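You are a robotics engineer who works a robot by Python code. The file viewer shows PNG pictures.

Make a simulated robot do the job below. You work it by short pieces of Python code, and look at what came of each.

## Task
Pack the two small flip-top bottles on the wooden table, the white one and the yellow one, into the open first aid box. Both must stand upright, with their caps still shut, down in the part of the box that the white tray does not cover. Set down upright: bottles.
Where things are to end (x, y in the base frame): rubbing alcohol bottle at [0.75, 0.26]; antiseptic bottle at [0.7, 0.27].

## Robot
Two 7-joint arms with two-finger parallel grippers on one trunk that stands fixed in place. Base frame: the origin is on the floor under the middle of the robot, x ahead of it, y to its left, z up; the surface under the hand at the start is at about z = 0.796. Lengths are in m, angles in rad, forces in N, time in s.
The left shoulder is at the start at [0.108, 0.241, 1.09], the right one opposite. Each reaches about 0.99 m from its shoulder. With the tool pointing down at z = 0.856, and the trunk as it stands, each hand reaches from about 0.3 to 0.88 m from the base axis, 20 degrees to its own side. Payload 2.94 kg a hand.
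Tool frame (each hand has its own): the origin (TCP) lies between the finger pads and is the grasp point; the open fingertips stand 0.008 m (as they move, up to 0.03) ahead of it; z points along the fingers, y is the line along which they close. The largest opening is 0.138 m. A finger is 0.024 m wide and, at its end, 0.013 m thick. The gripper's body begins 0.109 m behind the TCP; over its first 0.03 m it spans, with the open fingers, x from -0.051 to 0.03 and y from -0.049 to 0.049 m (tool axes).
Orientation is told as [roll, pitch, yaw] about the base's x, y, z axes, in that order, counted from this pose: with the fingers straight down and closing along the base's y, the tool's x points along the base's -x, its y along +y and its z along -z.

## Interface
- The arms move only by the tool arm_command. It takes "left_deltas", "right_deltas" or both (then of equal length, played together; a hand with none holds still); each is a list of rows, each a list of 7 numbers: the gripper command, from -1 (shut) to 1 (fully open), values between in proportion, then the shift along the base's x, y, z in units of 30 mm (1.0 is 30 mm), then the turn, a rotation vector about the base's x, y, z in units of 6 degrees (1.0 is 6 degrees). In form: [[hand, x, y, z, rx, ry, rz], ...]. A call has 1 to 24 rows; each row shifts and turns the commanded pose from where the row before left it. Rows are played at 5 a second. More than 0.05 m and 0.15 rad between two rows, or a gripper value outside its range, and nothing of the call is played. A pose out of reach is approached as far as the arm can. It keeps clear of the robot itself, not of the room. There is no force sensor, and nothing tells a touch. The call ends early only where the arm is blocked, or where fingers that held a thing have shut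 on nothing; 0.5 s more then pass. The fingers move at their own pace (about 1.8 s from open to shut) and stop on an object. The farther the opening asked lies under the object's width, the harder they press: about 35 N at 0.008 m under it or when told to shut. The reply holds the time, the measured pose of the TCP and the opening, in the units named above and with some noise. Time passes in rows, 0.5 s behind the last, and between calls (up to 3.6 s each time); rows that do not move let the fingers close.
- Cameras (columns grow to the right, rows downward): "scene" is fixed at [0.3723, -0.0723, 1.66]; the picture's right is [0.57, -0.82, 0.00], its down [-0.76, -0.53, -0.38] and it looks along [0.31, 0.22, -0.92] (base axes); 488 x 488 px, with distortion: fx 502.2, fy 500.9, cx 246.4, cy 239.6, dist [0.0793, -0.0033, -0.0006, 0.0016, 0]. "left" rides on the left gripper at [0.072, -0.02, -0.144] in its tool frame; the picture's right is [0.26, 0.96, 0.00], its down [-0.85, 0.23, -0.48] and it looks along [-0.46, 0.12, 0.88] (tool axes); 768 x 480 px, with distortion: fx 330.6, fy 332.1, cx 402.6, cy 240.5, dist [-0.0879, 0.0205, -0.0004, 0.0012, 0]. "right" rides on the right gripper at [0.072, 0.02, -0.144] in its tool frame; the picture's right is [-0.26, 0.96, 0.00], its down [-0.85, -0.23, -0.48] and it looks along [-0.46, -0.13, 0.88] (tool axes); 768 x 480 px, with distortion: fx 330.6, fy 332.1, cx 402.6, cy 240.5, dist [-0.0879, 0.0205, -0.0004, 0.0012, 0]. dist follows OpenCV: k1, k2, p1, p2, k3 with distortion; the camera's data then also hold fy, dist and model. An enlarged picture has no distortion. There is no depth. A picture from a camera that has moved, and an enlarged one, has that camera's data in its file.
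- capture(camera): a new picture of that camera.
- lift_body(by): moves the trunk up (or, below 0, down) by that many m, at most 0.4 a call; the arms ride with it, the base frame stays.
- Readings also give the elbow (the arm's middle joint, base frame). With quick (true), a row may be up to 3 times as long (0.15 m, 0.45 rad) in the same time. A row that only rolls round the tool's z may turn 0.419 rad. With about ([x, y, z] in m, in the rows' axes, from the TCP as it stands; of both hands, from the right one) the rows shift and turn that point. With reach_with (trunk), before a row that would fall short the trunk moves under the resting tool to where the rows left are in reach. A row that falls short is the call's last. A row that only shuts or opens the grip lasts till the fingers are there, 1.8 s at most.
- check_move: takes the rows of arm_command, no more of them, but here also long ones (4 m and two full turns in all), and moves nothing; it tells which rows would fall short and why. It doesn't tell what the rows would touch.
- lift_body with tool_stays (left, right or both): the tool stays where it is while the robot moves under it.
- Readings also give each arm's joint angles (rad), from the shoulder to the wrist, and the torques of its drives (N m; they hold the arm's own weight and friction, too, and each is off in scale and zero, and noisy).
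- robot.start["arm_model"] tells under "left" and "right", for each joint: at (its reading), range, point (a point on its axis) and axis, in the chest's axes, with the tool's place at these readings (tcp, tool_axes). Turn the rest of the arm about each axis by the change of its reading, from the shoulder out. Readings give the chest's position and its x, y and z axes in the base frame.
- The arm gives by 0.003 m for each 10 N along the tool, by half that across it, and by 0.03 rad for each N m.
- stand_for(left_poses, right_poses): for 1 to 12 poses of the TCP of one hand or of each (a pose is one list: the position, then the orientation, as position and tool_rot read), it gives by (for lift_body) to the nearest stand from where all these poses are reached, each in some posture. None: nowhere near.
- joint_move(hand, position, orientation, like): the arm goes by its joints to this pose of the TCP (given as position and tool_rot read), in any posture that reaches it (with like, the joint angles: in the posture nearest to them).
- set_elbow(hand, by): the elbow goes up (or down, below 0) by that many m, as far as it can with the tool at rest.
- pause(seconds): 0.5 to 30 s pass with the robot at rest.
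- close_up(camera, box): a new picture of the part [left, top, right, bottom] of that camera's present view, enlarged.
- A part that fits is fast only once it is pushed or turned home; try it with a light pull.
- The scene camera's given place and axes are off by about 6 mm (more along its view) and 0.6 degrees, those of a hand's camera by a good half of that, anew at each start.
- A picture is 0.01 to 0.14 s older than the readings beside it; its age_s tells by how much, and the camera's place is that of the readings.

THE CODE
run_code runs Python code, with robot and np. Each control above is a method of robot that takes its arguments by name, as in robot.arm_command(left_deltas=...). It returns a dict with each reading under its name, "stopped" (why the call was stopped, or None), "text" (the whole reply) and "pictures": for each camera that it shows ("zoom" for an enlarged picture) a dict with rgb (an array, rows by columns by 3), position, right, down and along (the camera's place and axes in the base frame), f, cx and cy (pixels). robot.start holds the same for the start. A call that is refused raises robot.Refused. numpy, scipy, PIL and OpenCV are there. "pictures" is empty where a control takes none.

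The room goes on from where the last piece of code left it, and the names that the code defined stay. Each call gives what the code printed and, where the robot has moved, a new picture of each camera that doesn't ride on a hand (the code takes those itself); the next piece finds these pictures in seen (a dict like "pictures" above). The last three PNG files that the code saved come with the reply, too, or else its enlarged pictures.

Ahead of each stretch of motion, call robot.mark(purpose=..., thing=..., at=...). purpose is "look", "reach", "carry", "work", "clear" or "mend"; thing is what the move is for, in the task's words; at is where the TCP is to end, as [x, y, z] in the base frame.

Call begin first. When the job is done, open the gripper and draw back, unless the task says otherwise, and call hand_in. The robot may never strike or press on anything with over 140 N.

Request:
begin()

```text
The code runs in /workdir/runs/start0.
t: 0.0
left_position: [0.6364, 0.2798, 1.1106]
left_tool_rot: [0.0, 0.001, 0.002]
left_gripper_width: 0.1381
left_joint angles: [1.862, 1.176, -0.995, 1.583, 1.902, -2.011, 0.939]
left_joint torques: [22.26, 7.42, 9.26, -2.56, -1.25, 0.12, -0.02]
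left_elbow: [0.3781, 0.4734, 1.2099]
right_position: [0.6918, -0.1439, 1.0078]
right_tool_rot: [-0.002, 0.0, 0.0]
right_gripper_width: 0.1381
right_joint angles: [1.656, 0.784, -0.827, 1.497, 1.595, -2.011, 1.079]
right_joint torques: [31.01, 9.49, 11.69, -0.33, -0.89, -0.06, 0.07]
right_elbow: [0.4602, -0.3763, 1.1198]
trunk travel left (down, up): [-0.241, 0.493]
chest position: [0.0623, -0.0006, 1.0715]
chest axes: [[0.9847, -0.0002, -0.1743], [0.0002, 1.0, -0.0001], [0.1743, 0.0001, 0.9847]]
at 0 s; pictures: scene
```

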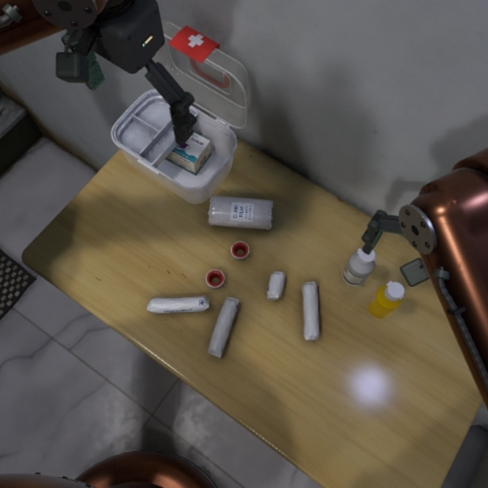

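```python
import pprint
s=robot.start
for k,v in s.items():
    if k not in('pictures',): print(k, v)
from PIL import Image
def show(p,name,scale=1):
    im=Image.fromarray(p['rgb'])
    if scale!=1: im=im.resize((int(im.width*scale),int(im.height*scale)),Image.LANCZOS)
    im.save(name)
p=s['pictures']['scene']
print({k:v for k,v in p.items() if k!='rgb'})
z1=robot.close_up(camera='scene',box=[95,70,255,230])['pictures']['zoom']
z2=robot.close_up(camera='scene',box=[320,225,430,335])['pictures']['zoom']
print({k:v for k,v in z1.items() if k!='rgb'}, z1['rgb'].shape)
show(z1,'a.png');show(z2,'b.png');show(p,'c.png',2)
```

```text
stopped None
text t: 0.0
left_position: [0.6364, 0.2798, 1.1106]
left_tool_rot: [0.0, 0.001, 0.002]
left_gripper_width: 0.1381
left_joint angles: [1.862, 1.176, -0.995, 1.583, 1.902, -2.011, 0.939]
left_joint torques: [22.26, 7.42, 9.26, -2.56, -1.25, 0.12, -0.02]
left_elbow: [0.3781, 0.4734, 1.2099]
right_position: [0.6918, -0.1439, 1.0078]
right_tool_rot: [-0.002, 0.0, 0.0]
right_gripper_width: 0.1381
right_joint angles: [1.656, 0.784, -0.827, 1.497, 1.595, -2.011, 1.079]
right_joint torques: [31.01, 9.49, 11.69, -0.33, -0.89, -0.06, 0.07]
right_elbow: [0.4602, -0.3763, 1.1198]
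trunk travel left (down, up): [-0.241, 0.493]
chest position: [0.0623, -0.0006, 1.0715]
chest axes: [[0.9847, -0.0002, -0.1743], [0.0002, 1.0, -0.0001], [0.1743, 0.0001, 0.9847]]
t 0.0
left_position [0.6364, 0.2798, 1.1106]
left_tool_rot [0.0, 0.001, 0.002]
left_gripper_width 0.1381
left_joint angles [1.862, 1.176, -0.995, 1.583, 1.902, -2.011, 0.939]
left_joint torques [22.26, 7.42, 9.26, -2.56, -1.25, 0.12, -0.02]
left_elbow [0.3781, 0.4734, 1.2099]
right_position [0.6918, -0.1439, 1.0078]
right_tool_rot [-0.002, 0.0, 0.0]
right_gripper_width 0.1381
right_joint angles [1.656, 0.784, -0.827, 1.497, 1.595, -2.011, 1.079]
right_joint torques [31.01, 9.49, 11.69, -0.33, -0.89, -0.06, 0.07]
right_elbow [0.4602, -0.3763, 1.1198]
trunk travel left (down, up) [-0.241, 0.493]
chest position [0.0623, -0.0006, 1.0715]
chest axes [[0.9847, -0.0002, -0.1743], [0.0002, 1.0, -0.0001], [0.1743, 0.0001, 0.9847]]
arm_model {'left': {'at': [1.86139, 1.17635, -0.99397, 1.58232, 1.90241, -2.0101, 0.93811], 'range': [[-1.15192, 2.96706], [-0.40143, 2.56563], [-2.56563, 2.56563], [0.03491, 2.51327], [-2.86234, 2.86234], [-2.00713, 2.00713], [-3.00197, 3.00197]], 'point': [[0.0195, 0.1748, 0.0001], [0.0404, 0.2405, 0.027], [0.1092, 0.3168, 0.0722], [0.2845, 0.4721, 0.1941], [0.3542, 0.4127, 0.2637], [0.5128, 0.2801, 0.3933], [0.5224, 0.2801, 0.3392]], 'axis': [[0.0002, -0.9553, -0.2956], [-0.287, -0.2832, 0.9151], [-0.613, -0.6798, -0.4027], [0.642, -0.1315, -0.7553], [-0.4534, 0.7293, -0.5124], [-0.7936, -0.5921, -0.1405], [-0.1744, 0.0002, 0.9847]], 'slides': [False, False, False, False, False, False, False], 'tcp': [0.5576, 0.2801, 0.1403], 'tool_axes': [[-0.9847, -0.001, -0.1744], [-0.0009, 1.0, -0.0004], [0.1744, -0.0002, -0.9847]]}, 'right': {'at': [1.65562, 0.78365, -0.82798, 1.49784,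 1.59471, -2.00992, 1.07844], 'range': [[-1.15192, 2.96706], [-0.40143, 2.56563], [-2.56563, 2.56563], [0.03491, 2.51327], [-2.86234, 2.86234], [-2.00713, 2.00713], [-3.00197, 3.00197]], 'point': [[0.0195, -0.1751, 0.0001], [0.0412, -0.242, 0.0227], [0.1403, -0.2894, 0.0462], [0.3805, -0.3737, 0.1163], [0.4461, -0.3007, 0.1764], [0.5845, -0.1442, 0.3023], [0.5941, -0.1442, 0.2482]], 'axis': [[-0.0001, -0.9554, 0.2954], [0.0852, -0.2944, -0.9519], [0.882, -0.4221, 0.2095], [-0.3762, -0.3632, 0.8524], [0.3472, 0.7977, 0.4931], [0.8677, -0.4727, 0.1536], [0.1742, -0.0002, -0.9847]], 'slides': [False, False, False, False, False, False, False], 'tcp': [0.6293, -0.1443, 0.0493], 'tool_axes': [[-0.9847, -0.0001, -0.1742], [-0.0001, 1.0, -0.0002], [0.1742, -0.0002, -0.9847]]}}
{'position': array([ 0.3723, -0.0723,  1.66  ]), 'right': array([ 0.5716, -0.8205,  0.    ]), 'down': array([-0.7588, -0.5287, -0.3803]), 'along': array([ 0.3121,  0.2174, -0.9248]), 'f': 502.2, 'cx': 246.4, 'cy': 239.6, 'fy': 500.9, 'dist': array([ 0.0793, -0.0033, -0.0006,  0.0016,  0.    ]), 'model': 'radial', 'age_s': 0.077}
{'position': array([ 0.3723, -0.0723,  1.66  ]), 'right': array([ 0.5716, -0.8205,  0.    ]), 'down': array([-0.7588, -0.5287, -0.3803]), 'along': array([ 0.3121,  0.2174, -0.9248]), 'f': 1539.8, 'cx': 461.5, 'cy': 516.6, 'age_s': 0.077} (488, 488, 3)
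at 0 s; pictures: a.png, b.png, c.png
```

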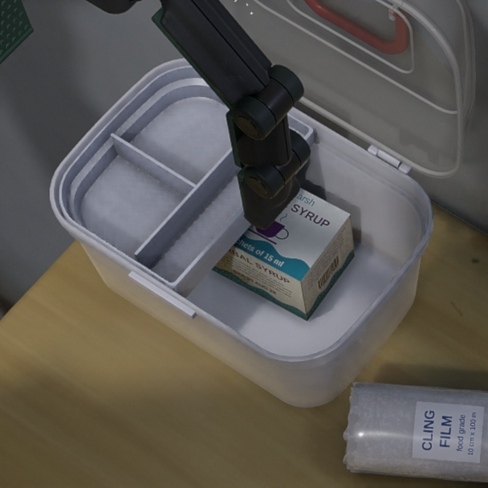

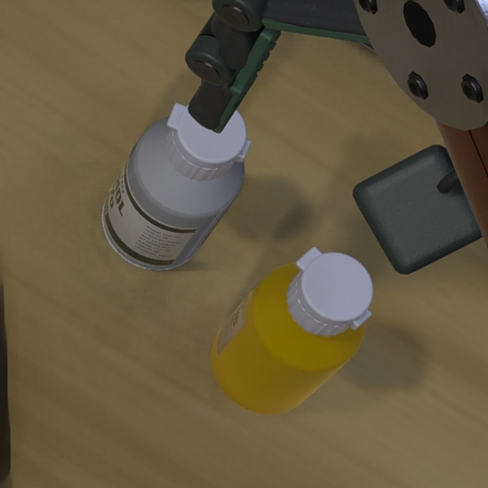

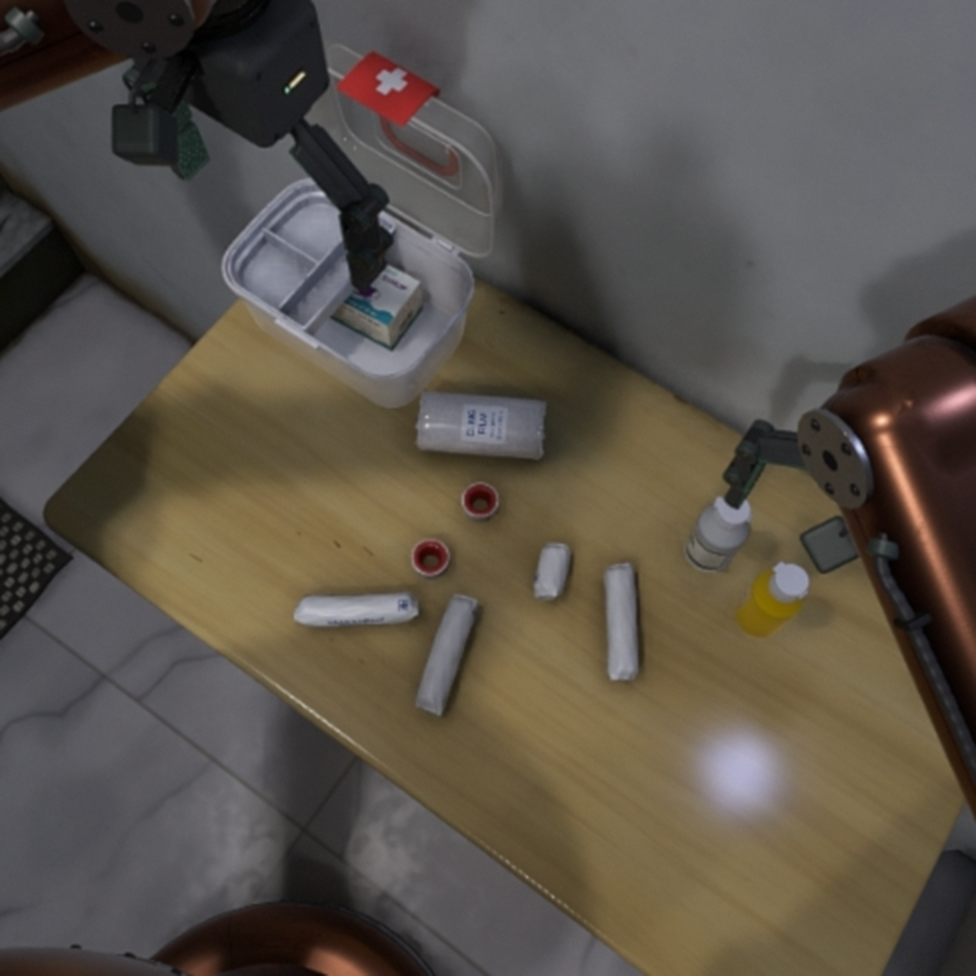

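```python
L0=robot.capture(camera='left')['pictures']['left']
R0=robot.capture(camera='right')['pictures']['right']
print({k:v for k,v in L0.items() if k!='rgb'});print({k:v for k,v in R0.items() if k!='rgb'})
show(L0,'a.png',1.5);show(R0,'b.png',1.5)
```

```text
{'position': array([0.5654, 0.2605, 1.2548]), 'right': array([-0.2607,  0.9655,  0.0016]), 'down': array([0.8496, 0.2287, 0.4754]), 'along': array([ 0.4586,  0.1253, -0.8798]), 'f': 330.6, 'cx': 402.6, 'cy': 240.5, 'fy': 332.1, 'dist': array([-0.0879,  0.0205, -0.0004,  0.0012,  0.    ]), 'model': 'radial', 'age_s': 0.021}
{'position': array([ 0.6183, -0.1237,  1.1533]), 'right': array([2.628e-01, 9.648e-01, 2.000e-04]), 'down': array([ 0.8483, -0.2311,  0.4764]), 'along': array([ 0.4598, -0.1251, -0.8792]), 'f': 330.6, 'cx': 402.6, 'cy': 240.5, 'fy': 332.1, 'dist': array([-0.0879,  0.0205, -0.0004,  0.0012,  0.    ]), 'model': 'radial', 'age_s': 0.041}
at 0 s; pictures: a.png, b.png
```

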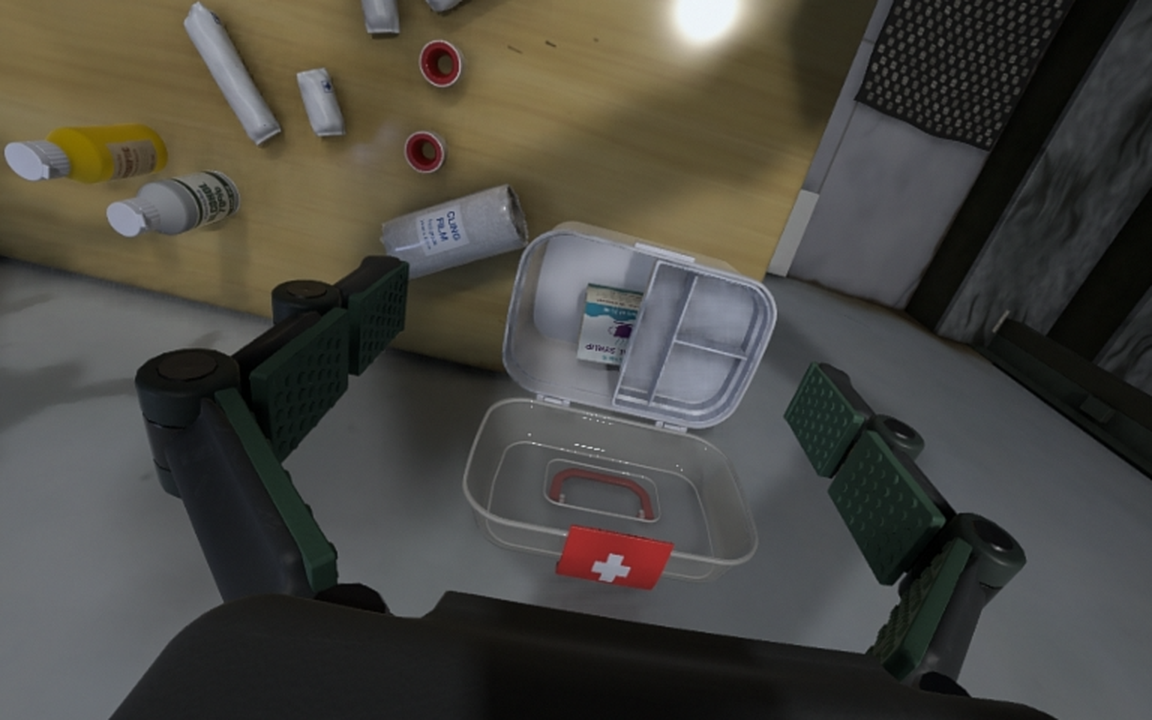

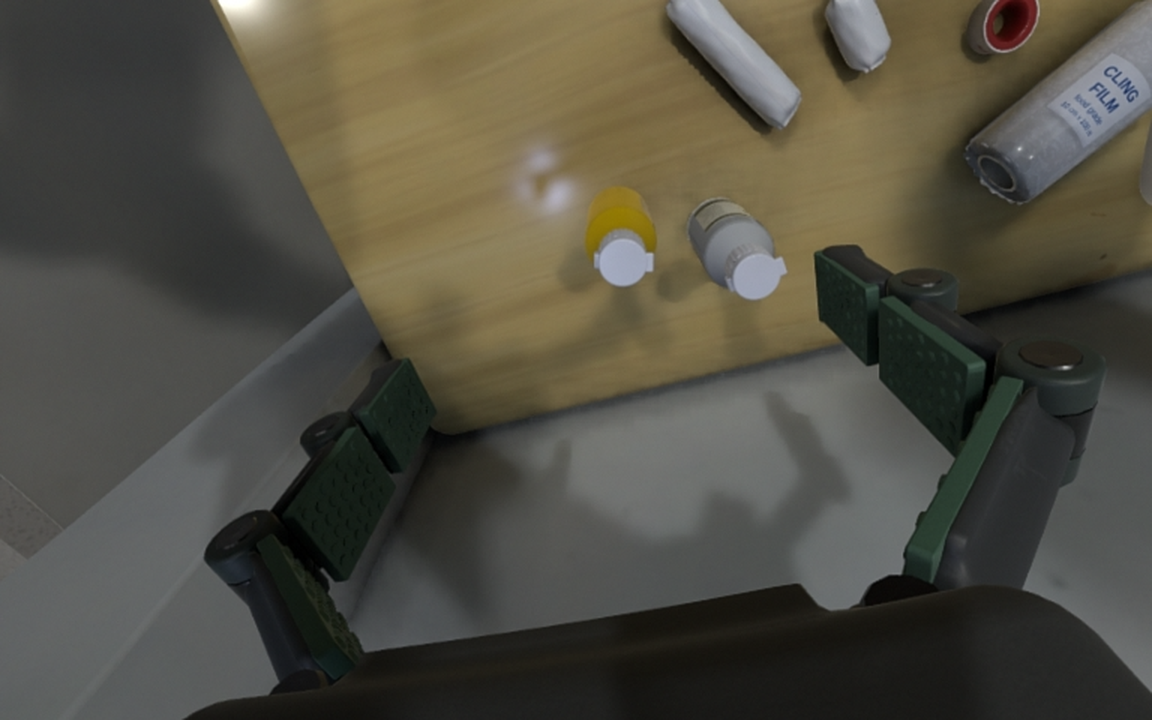

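```python
import cv2
zl_box=robot.close_up(camera='left',box=[320,130,530,300])['pictures']['zoom']
zl_bot=robot.close_up(camera='left',box=[0,60,180,180])['pictures']['zoom']
zr_bot=robot.close_up(camera='right',box=[375,110,540,215])['pictures']['zoom']
for z in (zl_box,zl_bot,zr_bot): print({k:v for k,v in z.items() if k!='rgb'}, z['rgb'].shape)
show(zl_box,'a.png',1.5);show(zl_bot,'b.png',1.5);show(zr_bot,'c.png',1.5)
```

```text
{'position': array([0.5654, 0.2605, 1.2548]), 'right': array([-0.2607,  0.9655,  0.0016]), 'down': array([0.8496, 0.2287, 0.4754]), 'along': array([ 0.4586,  0.1253, -0.8798]), 'f': 920.0, 'cx': 319.8, 'cy': 312.5, 'age_s': 0.021} (480, 768, 3)
{'position': array([0.5654, 0.2605, 1.2548]), 'right': array([-0.2607,  0.9655,  0.0016]), 'down': array([0.8496, 0.2287, 0.4754]), 'along': array([ 0.4586,  0.1253, -0.8798]), 'f': 1168.2, 'cx': 1584.4, 'cy': 702.0, 'age_s': 0.021} (480, 768, 3)
{'position': array([ 0.6183, -0.1237,  1.1533]), 'right': array([2.628e-01, 9.648e-01, 2.000e-04]), 'down': array([ 0.8483, -0.2311,  0.4764]), 'along': array([ 0.4598, -0.1251, -0.8792]), 'f': 1470.2, 'cx': 132.9, 'cy': 593.1, 'age_s': 0.041} (480, 768, 3)
at 0 s; pictures: a.png, b.png, c.png
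```

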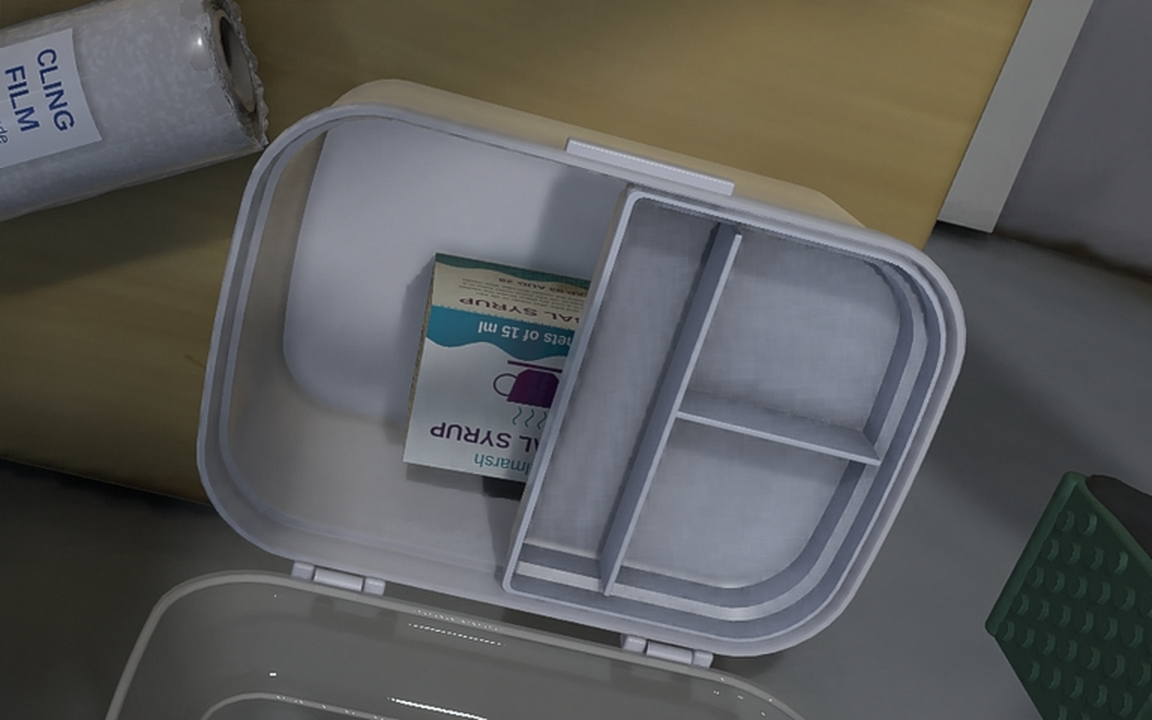

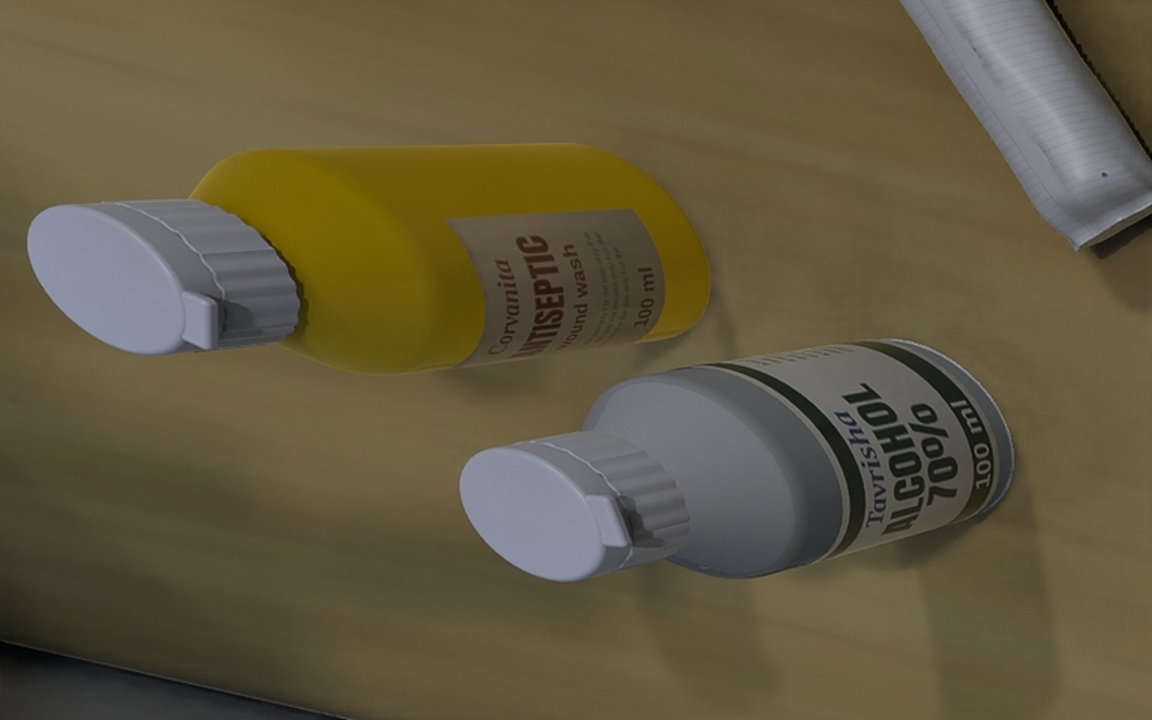

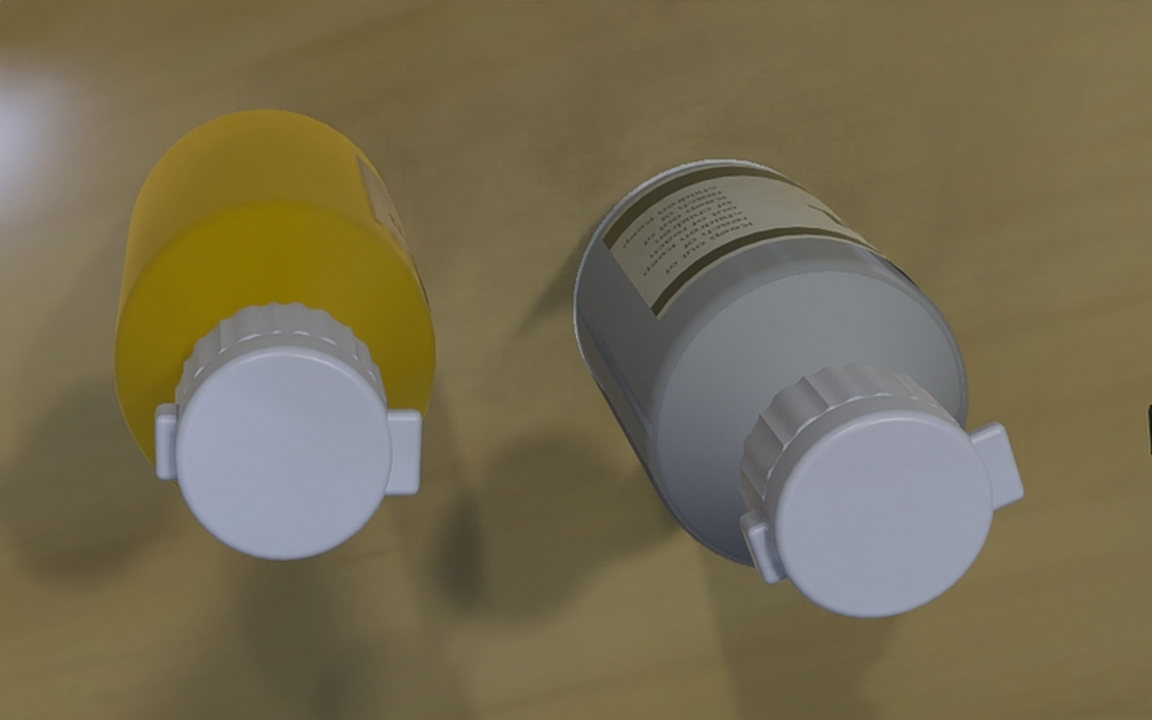

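```python
def ray(p,u,v,sc=1):
    u=(u+0.5)/sc-0.5; v=(v+0.5)/sc-0.5
    if 'dist' in p:
        K=np.array([[p['f'],0,p['cx']],[0,p.get('fy',p['f']),p['cy']],[0,0,1]])
        x,y=cv2.undistortPoints(np.array([[[u,v]]],float),K,np.array(p['dist']))[0,0]
    else:
        x=(u-p['cx'])/p['f'];y=(v-p['cy'])/p['f']
    d=np.array(p['along'])+x*np.array(p['right'])+y*np.array(p['down'])
    return np.array(p['position']),d/np.linalg.norm(d)
def onz(p,u,v,z,sc=1):
    o,d=ray(p,u,v,sc);return o+d*(z-o[2])/d[2]
def tri(*rs):
    A=np.zeros((3,3));b=np.zeros(3)
    for o,d in rs:
        M=np.eye(3)-np.outer(d,d);A+=M;b+=M@o
    x=np.linalg.solve(A,b)
    return x.round(4),[round(float(np.linalg.norm(np.cross(x-o,d))),4) for o,d in rs]
def proj(p,X,sc=1):
    X=np.atleast_2d(X)-np.array(p['position'])
    c=np.stack([X@np.array(p['right']),X@np.array(p['down']),X@np.array(p['along'])],1)
    K=np.array([[p['f'],0,p['cx']],[0,p.get('fy',p['f']),p['cy']],[0,0,1]])
    uv=cv2.projectPoints(c,np.zeros(3),np.zeros(3),K,np.array(p.get('dist',np.zeros(5)),float))[0][:,0]
    return (uv+0.5)*sc-0.5
np.set_printoptions(precision=4,suppress=True)
yl=ray(zl_bot,107,279,1.5);yr=ray(zr_bot,284,453,1.5);ys=ray(z2,336,286)
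wl=ray(zl_bot,533,514,1.5);wr=ray(zr_bot,884,513,1.5);ws=ray(z2,211,131)
print('yellow',tri(yl,yr),tri(yl,yr,ys),tri(yr,ys))
print('white',tri(wl,wr),tri(wl,wr,ws),tri(wr,ws))
# box features
print('latch1',tri(ray(zl_box,568,140,1.5),ray(z1,193,318)))
print('latch2',tri(ray(zl_box,733,185,1.5),ray(z1,128,276)))
print('carton top far right',tri(ray(zl_box,404,461,1.5),ray(z1,350,212)))
print('carton top near right',tri(ray(zl_box,428,306,1.5),ray(z1,301,281)))
print('carton bottom near right',tri(ray(zl_box,436,254,1.5),ray(z1,307,320)))
print('tray div',tri(ray(zl_box,880,462,1.5),ray(z1,112,135)))
print('tray div2',tri(ray(zl_box,678,414,1.5),ray(z1,195,187)))
print('hinge',tri(ray(zl_box,338,578,1.5),ray(z1,389,158)))
```

```text
yellow (array([ 0.6986, -0.1345,  0.9026]), [0.0024, 0.0024]) (array([ 0.6965, -0.1339,  0.9017]), [0.0047, 0.0008, 0.0046]) (array([ 0.7095, -0.1364,  0.8592]), [0.0001, 0.0001])
white (array([ 0.7242, -0.0677,  0.903 ]), [0.0024, 0.0024]) (array([ 0.7222, -0.0677,  0.9019]), [0.0046, 0.0002, 0.0044]) (array([ 0.7219, -0.0672,  0.8969]), [0.0021, 0.0021])
latch1 (array([0.6543, 0.3123, 0.873 ]), [0.0032, 0.0032])
latch2 (array([0.6545, 0.3613, 0.8728]), [0.0032, 0.0032])
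carton top far right (array([0.7774, 0.2927, 0.8488]), [0.0029, 0.0029])
carton top near right (array([0.7215, 0.2876, 0.848 ]), [0.0036, 0.0036])
carton bottom near right (array([0.7221, 0.2891, 0.7976]), [0.0035, 0.0035])
tray div (array([0.7275, 0.4364, 0.8704]), [0.0028, 0.0028])
tray div2 (array([0.7253, 0.3678, 0.8755]), [0.0033, 0.0033])
hinge (array([0.8019, 0.2789, 0.8886]), [0.0032, 0.0032])
at 0 s; pictures: none, as the robot has not moved
```

```python
from PIL import ImageDraw
def topview(p,z,xr,yr,res=0.0004,marks=()):
    xs=np.arange(xr[1],xr[0],-res);ys=np.arange(yr[1],yr[0],-res)
    Y,X=np.meshgrid(ys,xs)
    P=np.stack([X.ravel(),Y.ravel(),np.full(X.size,z)],1)
    uv=proj(p,P).astype(np.float32).reshape(*X.shape,2)
    im=Image.fromarray(cv2.remap(p['rgb'],uv[...,0],uv[...,1],cv2.INTER_CUBIC))
    d=ImageDraw.Draw(im)
    for x in np.arange(np.ceil(xr[0]/.02)*.02,xr[1],.02):
        r=(xr[1]-x)/res; d.line([(0,r),(im.width,r)],fill=(0,255,255),width=1); d.text((2,r),f'{x:.2f}',fill=(255,255,0))
    for y in np.arange(np.ceil(yr[0]/.02)*.02,yr[1],.02):
        c=(yr[1]-y)/res; d.line([(c,0),(c,im.height)],fill=(0,255,255),width=1); d.text((c,2),f'{y:.2f}',fill=(255,255,0))
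    for x,y,rr in marks:
        c=(yr[1]-y)/res;r=(xr[1]-x)/res;q=rr/res
        d.ellipse([c-q,r-q,c+q,r+q],outline=(255,0,0))
    return im
mk=[(0.75,0.26,0.0215),(0.70,0.27,0.0215)]
topview(zl_box,0.799,(0.62,0.86),(0.18,0.47),0.0003,mk).save('a.png')
topview(zl_box,0.882,(0.62,0.86),(0.18,0.47),0.0003,mk).save('b.png')
topview(z1,0.882,(0.62,0.86),(0.18,0.47),0.0003,mk).save('c.png')
```

```text
at 0 s; pictures: a.png, b.png, c.png
```

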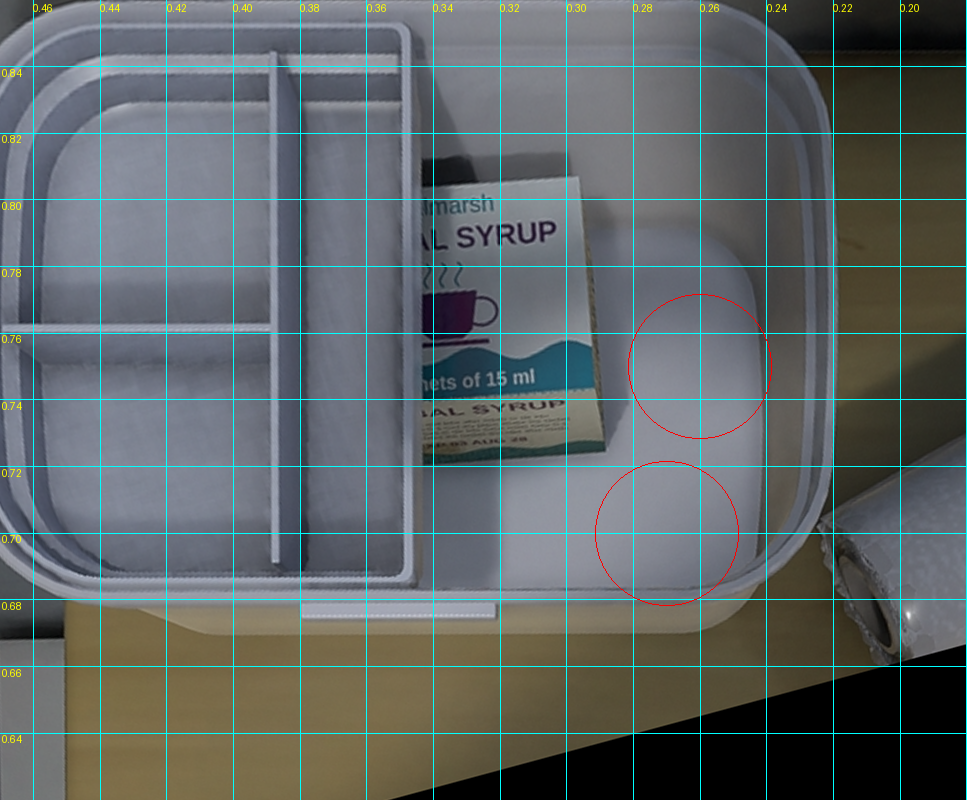

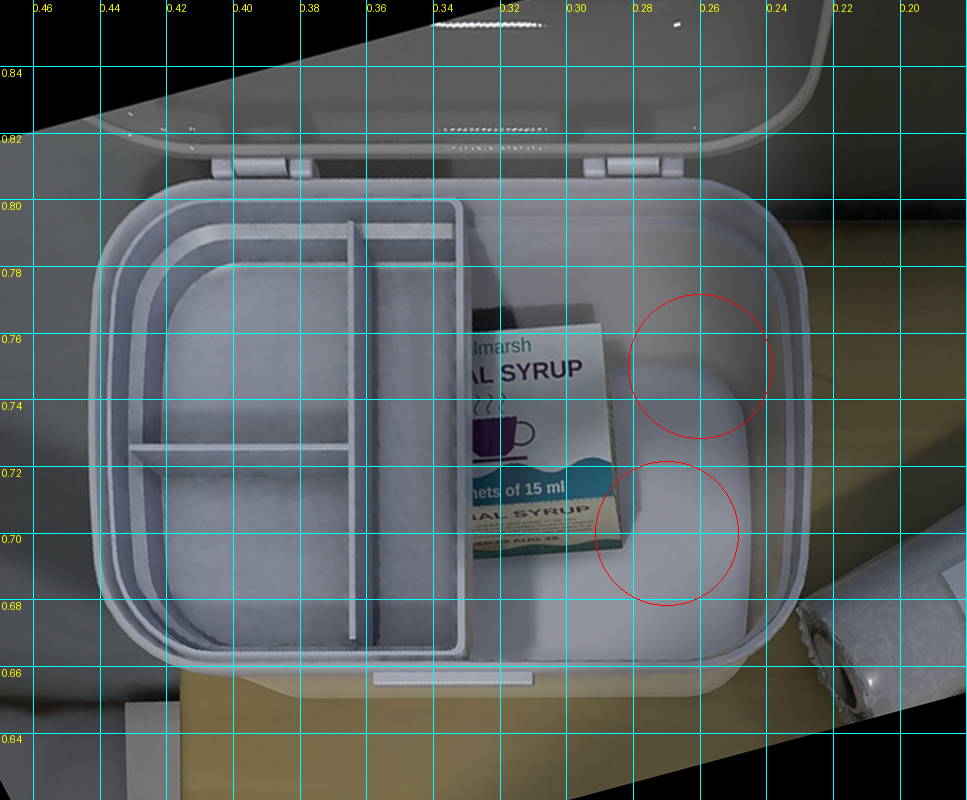

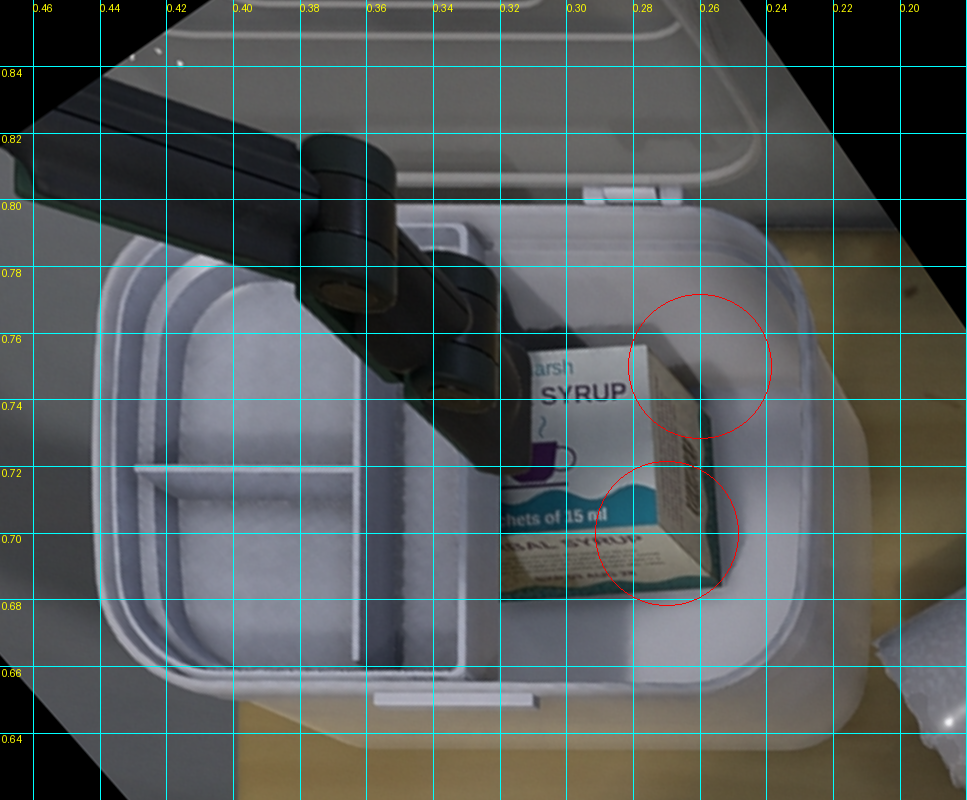

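```python
zl_lid=robot.close_up(camera='left',box=[295,255,525,400])['pictures']['zoom']
zs_lid=robot.close_up(camera='scene',box=[140,10,265,135])['pictures']['zoom']
show(zl_lid,'a.png',1.5);show(zs_lid,'b.png',2)
zs_h=robot.close_up(camera='scene',box=[20,0,220,200])['pictures']['zoom'];show(zs_h,'c.png',2)
h=np.pi/2
for yaw in (h,-h,0):
    print(yaw,'L',robot.stand_for(left_poses=[[0.724,-0.068,0.89,0,0,yaw],[0.699,-0.134,0.89,0,0,yaw],[0.699,-0.134,1.02,0,0,yaw],[0.75,0.265,0.89,0,0,0],[0.75,0.265,1.02,0,0,0]])['text'])
    print(yaw,'R',robot.stand_for(right_poses=[[0.724,-0.068,0.89,0,0,yaw],[0.699,-0.134,0.89,0,0,yaw],[0.699,-0.134,1.02,0,0,yaw],[0.75,0.265,0.89,0,0,0],[0.75,0.265,1.02,0,0,0]])['text'])
```

```text
1.5707963267948966 L by: None
1.5707963267948966 R by: None
-1.5707963267948966 L by: None
-1.5707963267948966 R by: None
0 L by: None
0 R by: None
at 0 s; pictures: scene, a.png, b.png, c.png
```

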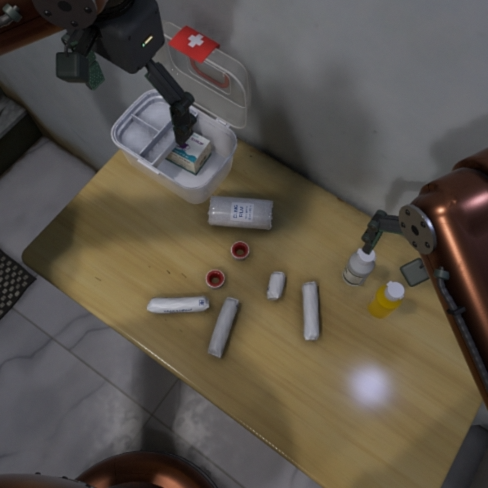

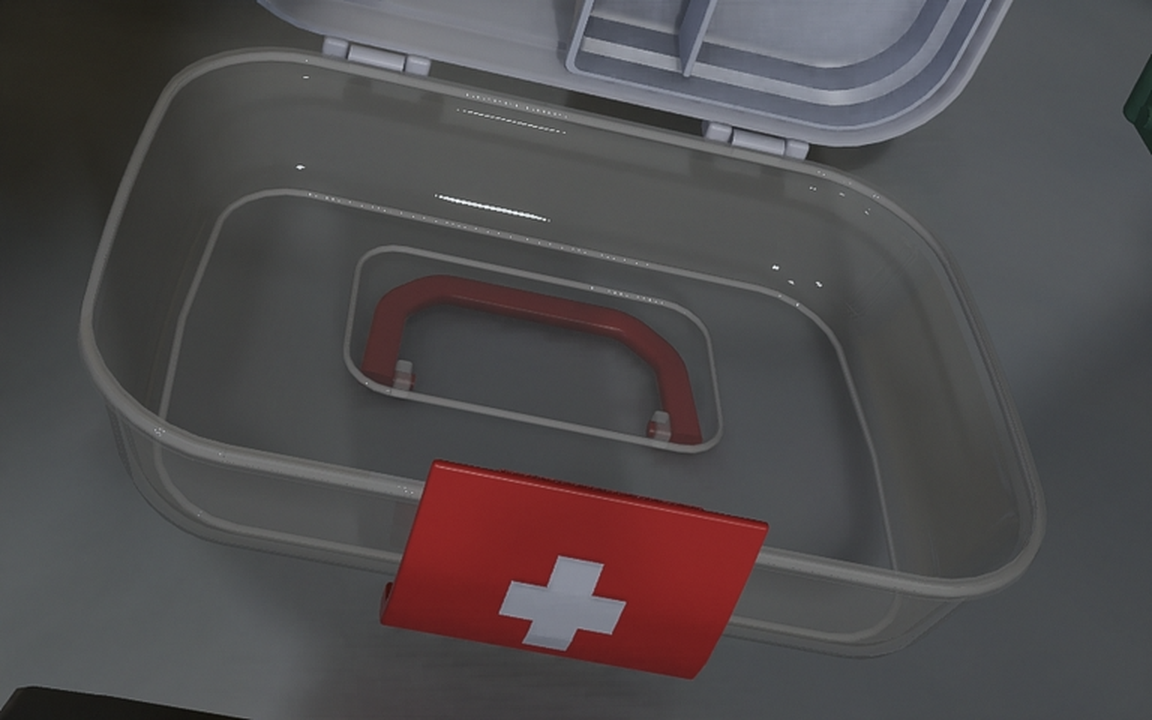

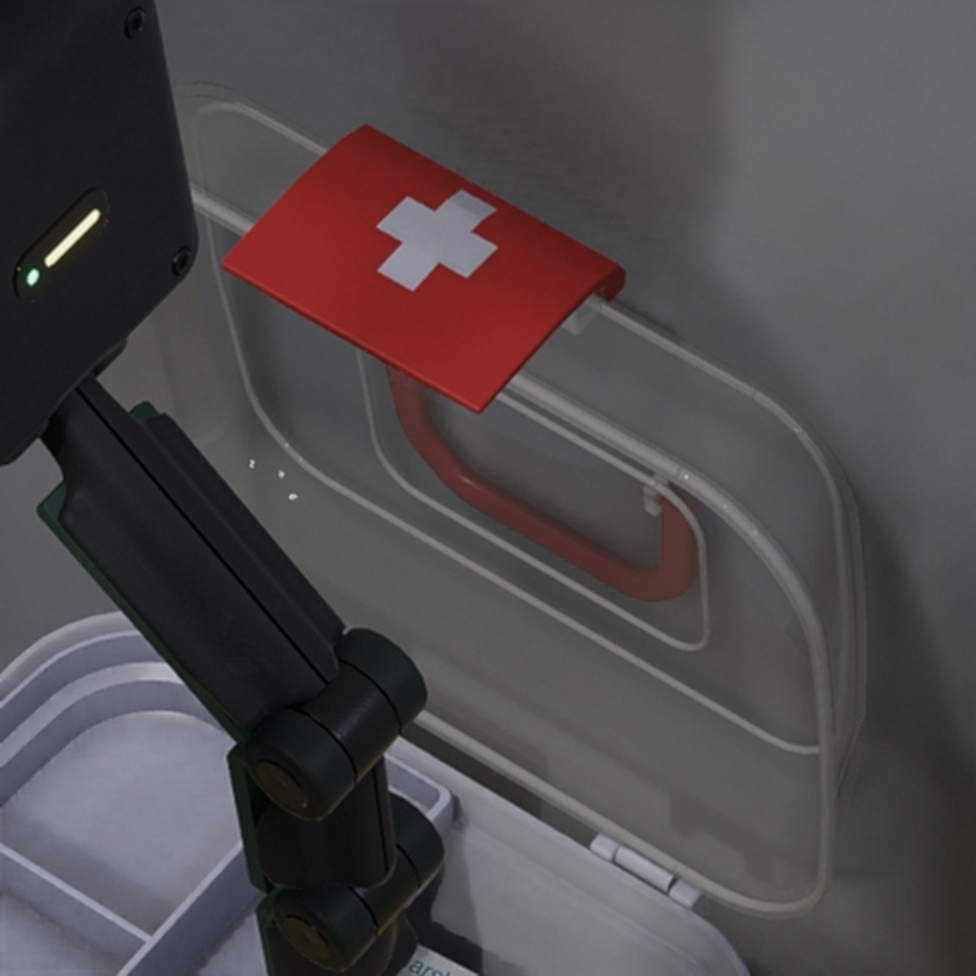

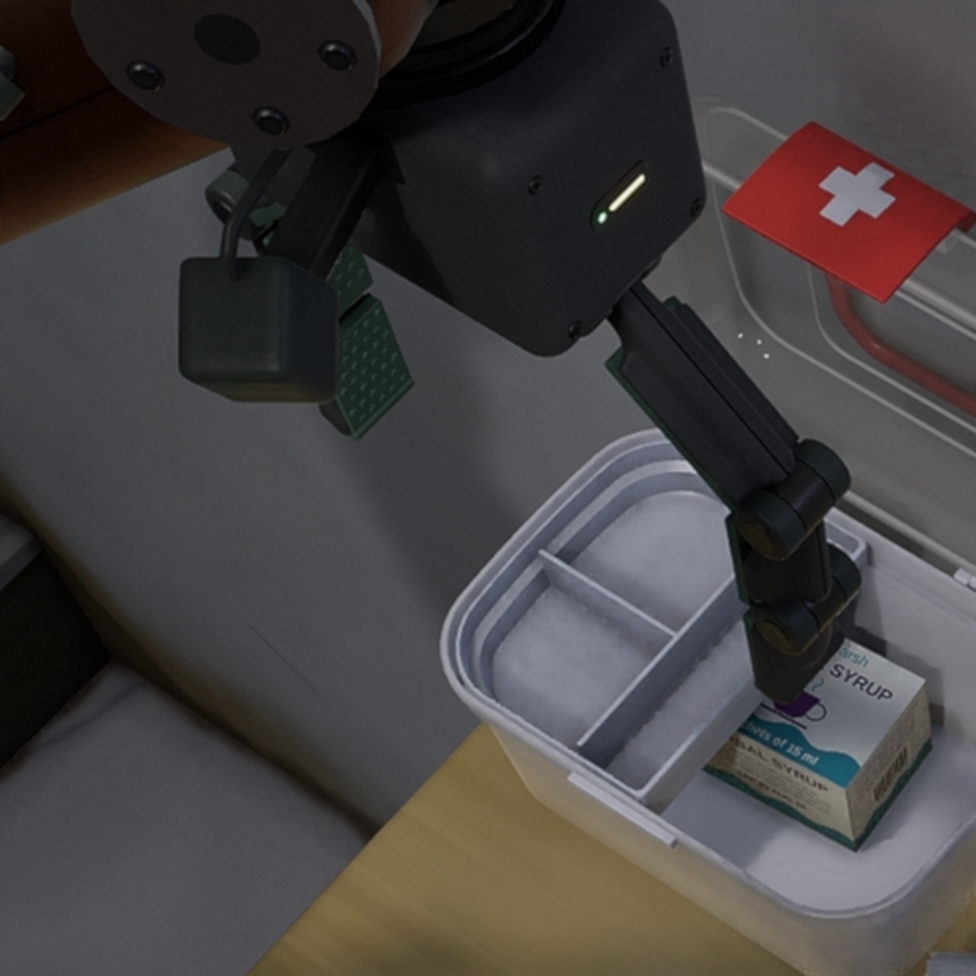

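```python
print('latch corner',tri(ray(zl_lid,435,462,1.5),ray(zs_lid,480,411,2)))
print('latch corner2',tri(ray(zl_lid,768,524,1.5),ray(zs_lid,224,264,2)))
print('latch back',tri(ray(zl_lid,694,678,1.5),ray(zs_lid,365,126,2)))
for P in ([0.724,-0.068,0.89],[0.724,-0.068,1.0],[0.699,-0.134,0.89],[0.699,-0.134,1.0],[0.75,0.265,0.89],[0.75,0.265,1.0],[0.70,0.27,0.89],[0.70,0.27,1.0]):
    for yaw in (h,-h,0):
        print(P,round(yaw,2),'L',robot.stand_for(left_poses=[P+[0,0,yaw]])['text'],'R',robot.stand_for(right_poses=[P+[0,0,yaw]])['text'])
```

```text
latch corner (array([0.7834, 0.2991, 1.0445]), [0.0027, 0.0027])
latch corner2 (array([0.7811, 0.3615, 1.0473]), [0.0021, 0.0021])
latch back (array([0.8268, 0.3615, 1.0463]), [0.0025, 0.0025])
[0.724, -0.068, 0.89] 1.57 L by: -0.2 R by: -0.1
[0.724, -0.068, 0.89] -1.57 L by: -0.2 R by: -0.1
[0.724, -0.068, 0.89] 0 L by: None R by: -0.1
[0.724, -0.068, 1.0] 1.57 L by: None R by: 0.0
[0.724, -0.068, 1.0] -1.57 L by: None R by: 0.0
[0.724, -0.068, 1.0] 0 L by: None R by: 0.0
[0.699, -0.134, 0.89] 1.57 L by: None R by: -0.1
[0.699, -0.134, 0.89] -1.57 L by: None R by: -0.1
[0.699, -0.134, 0.89] 0 L by: None R by: -0.1
[0.699, -0.134, 1.0] 1.57 L by: None R by: 0.0
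[0.699, -0.134, 1.0] -1.57 L by: None R by: 0.0
[0.699, -0.134, 1.0] 0 L by: None R by: 0.0
[0.75, 0.265, 0.89] 1.57 L by: -0.2 R by: None
[0.75, 0.265, 0.89] -1.57 L by: -0.2 R by: None
[0.75, 0.265, 0.89] 0 L by: -0.2 R by: None
[0.75, 0.265, 1.0] 1.57 L by: 0.0 R by: None
[0.75, 0.265, 1.0] -1.57 L by: 0.0 R by: None
[0.75, 0.265, 1.0] 0 L by: 0.0 R by: None
[0.7, 0.27, 0.89] 1.57 L by: -0.1 R by: None
[0.7, 0.27, 0.89] -1.57 L by: -0.1 R by: None
[0.7, 0.27, 0.89] 0 L by: -0.1 R by: None
[0.7, 0.27, 1.0] 1.57 L by: 0.0 R by: None
[0.7, 0.27, 1.0] -1.57 L by: 0.0 R by: None
[0.7, 0.27, 1.0] 0 L by: 0.0 R by: None
at 0 s; pictures: scene
```

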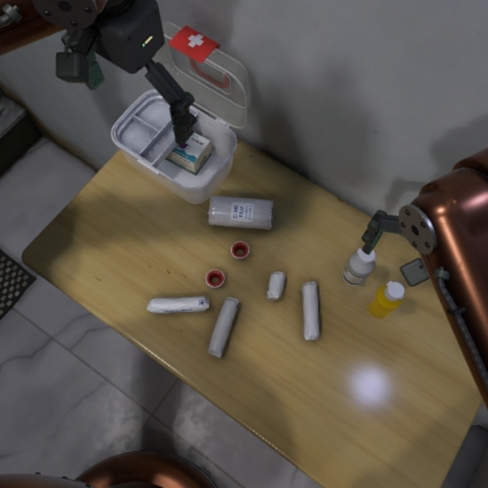

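```python
from scipy.spatial.transform import Rotation as Rot, Slerp
from scipy.optimize import least_squares
AM=s['arm_model']
R0m=np.diag([-1.,1,-1])
def rpy2R(r): return Rot.from_euler('xyz',r).as_matrix()@R0m
def R2rpy(R): return Rot.from_matrix(R@R0m.T).as_euler('xyz')
chestP=np.array(s['chest position']);chestR=np.array(s['chest axes']).T
def fk(hand,q,cP=None,cR=None):
    cP=chestP if cP is None else cP; cR=chestR if cR is None else cR
    m=AM[hand];R=np.eye(3);t=np.zeros(3);pts=[]
    for i in range(7):
        a=np.array(m['axis'][i]);a/=np.linalg.norm(a);p_=np.array(m['point'][i])
        pts.append(cP+cR@(R@p_+t))
        Ri=Rot.from_rotvec(a*(q[i]-m['at'][i])).as_matrix()
        t=t+R@(p_-Ri@p_);R=R@Ri
    return cP+cR@(R@np.array(m['tcp'])+t), cR@R@np.array(m['tool_axes']).T, np.array(pts)
for hd in('left','right'):
    P,R,pts=fk(hd,s[hd+'_joint angles']);print(P,R2rpy(R));print(pts)
def row(g,dp,Ra=None,Rb=None):
    rv=np.zeros(3) if Ra is None else Rot.from_matrix(Rb@Ra.T).as_rotvec()
    return [float(g)]+list(np.array(dp)/0.03)+list(rv/np.radians(6))
PL=np.array(s['left_position']);RL=rpy2R(s['left_tool_rot'])
PR=np.array(s['right_position']);RR=rpy2R(s['right_tool_rot'])
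print(robot.check_move(left_deltas=[row(1,np.array([0.75,0.265,1.0])-PL),row(1,[0,0,-0.11])])['text'])
print(robot.check_move(left_deltas=[row(1,[0,-0.1,-0.05]),row(1,np.array([0.699,-0.134,1.0])-PL-[0,-0.1,-0.05]),row(1,[0,0,-0.11])],right_deltas=[row(1,[-0.2,-0.3,0]),row(1,[0,0,0]),row(1,[0,0,0])])['text'])
```

```text
[0.6357 0.2794 1.1123] [0.0017 0.0003 0.0011]
[[0.0816 0.1742 1.0682]
 [0.1068 0.2399 1.091 ]
 [0.1825 0.3161 1.1236]
 [0.3764 0.4713 1.2131]
 [0.4572 0.4118 1.2694]
 [0.6358 0.2789 1.3693]
 [0.6358 0.279  1.3143]]
[ 0.6906 -0.1454  1.0109] [-0.0001  0.0003 -0.0014]
[[ 0.0815 -0.1757  1.0682]
 [ 0.1068 -0.2426  1.0867]
 [ 0.2084 -0.29    1.0926]
 [ 0.4571 -0.3745  1.1199]
 [ 0.5323 -0.3016  1.1678]
 [ 0.6906 -0.1453  1.2679]
 [ 0.6906 -0.1453  1.2129]]
every row is in reach
every row is in reach
at 0 s; pictures: scene
```

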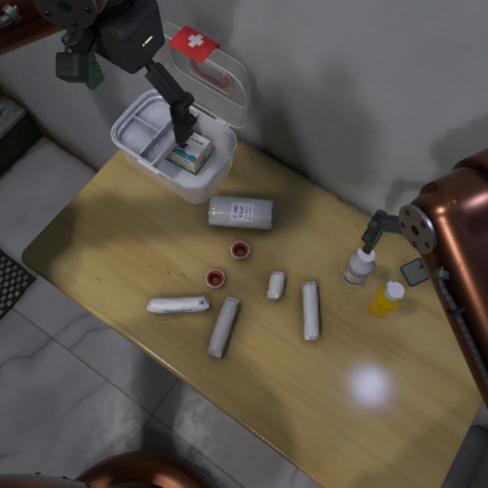

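```python
def circ(c,r,z,n=90):
    t=np.linspace(0,2*np.pi,n);return np.stack([c[0]+r*np.cos(t),c[1]+r*np.sin(t),np.full(n,z)],1)
def overlay(p,curves,sc=1.5):
    im=Image.fromarray(p['rgb']);im=im.resize((int(im.width*sc),int(im.height*sc)),Image.LANCZOS);d=ImageDraw.Draw(im)
    for C in curves:
        d.line([tuple(x) for x in proj(p,C,sc)],fill=(255,0,0))
    return im
def bottle(c,top=0.9025,rb=0.0213):
    return [circ(c,0.0125,top-0.0005),circ(c,0.013,top-0.022),circ(c,rb,top-0.038),circ(c,rb,0.798)]
cy_=onz(zl_bot,107,279,0.9025,1.5);cw_=onz(zl_bot,533,514,0.9025,1.5);print(cy_,cw_)
overlay(zl_bot,bottle(cy_)+bottle(cw_)).save('a.png')
cy_=onz(zr_bot,284,453,0.9025,1.5);cw_=onz(zr_bot,884,513,0.9025,1.5);print(cy_,cw_)
overlay(zr_bot,bottle(cy_)+bottle(cw_)).save('b.png')
for nm,a,b in(('y',(165,441),(420,451)),('w',(755,549),(1012,459))):
    A=onz(zr_bot,*a,0.899,1.5);B=onz(zr_bot,*b,0.902,1.5);c=cy_ if nm=='y' else cw_
    print(nm,np.degrees(np.arctan2(*(B-A)[[1,0]])),np.degrees(np.arctan2(*(B-c)[[1,0]])),np.linalg.norm((B-c)[:2]))
cy_=onz(z2,336,286,0.9025);cw_=onz(z2,211,131,0.9025);print(cy_,cw_)
overlay(z2,bottle(cy_)+bottle(cw_),2).save('c.png')
```

```text
[ 0.7012 -0.1352  0.9025] [ 0.727  -0.0689  0.9025]
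[ 0.696  -0.1346  0.9025] [ 0.7218 -0.0679  0.9025]
y 74.21455101121231 75.0654877743099 0.015926287538623445
w 98.20509116495346 99.09975769878325 0.015574252141645355
[ 0.6913 -0.1328  0.9025] [ 0.7171 -0.0676  0.9025]
at 0 s; pictures: a.png, b.png, c.png
```

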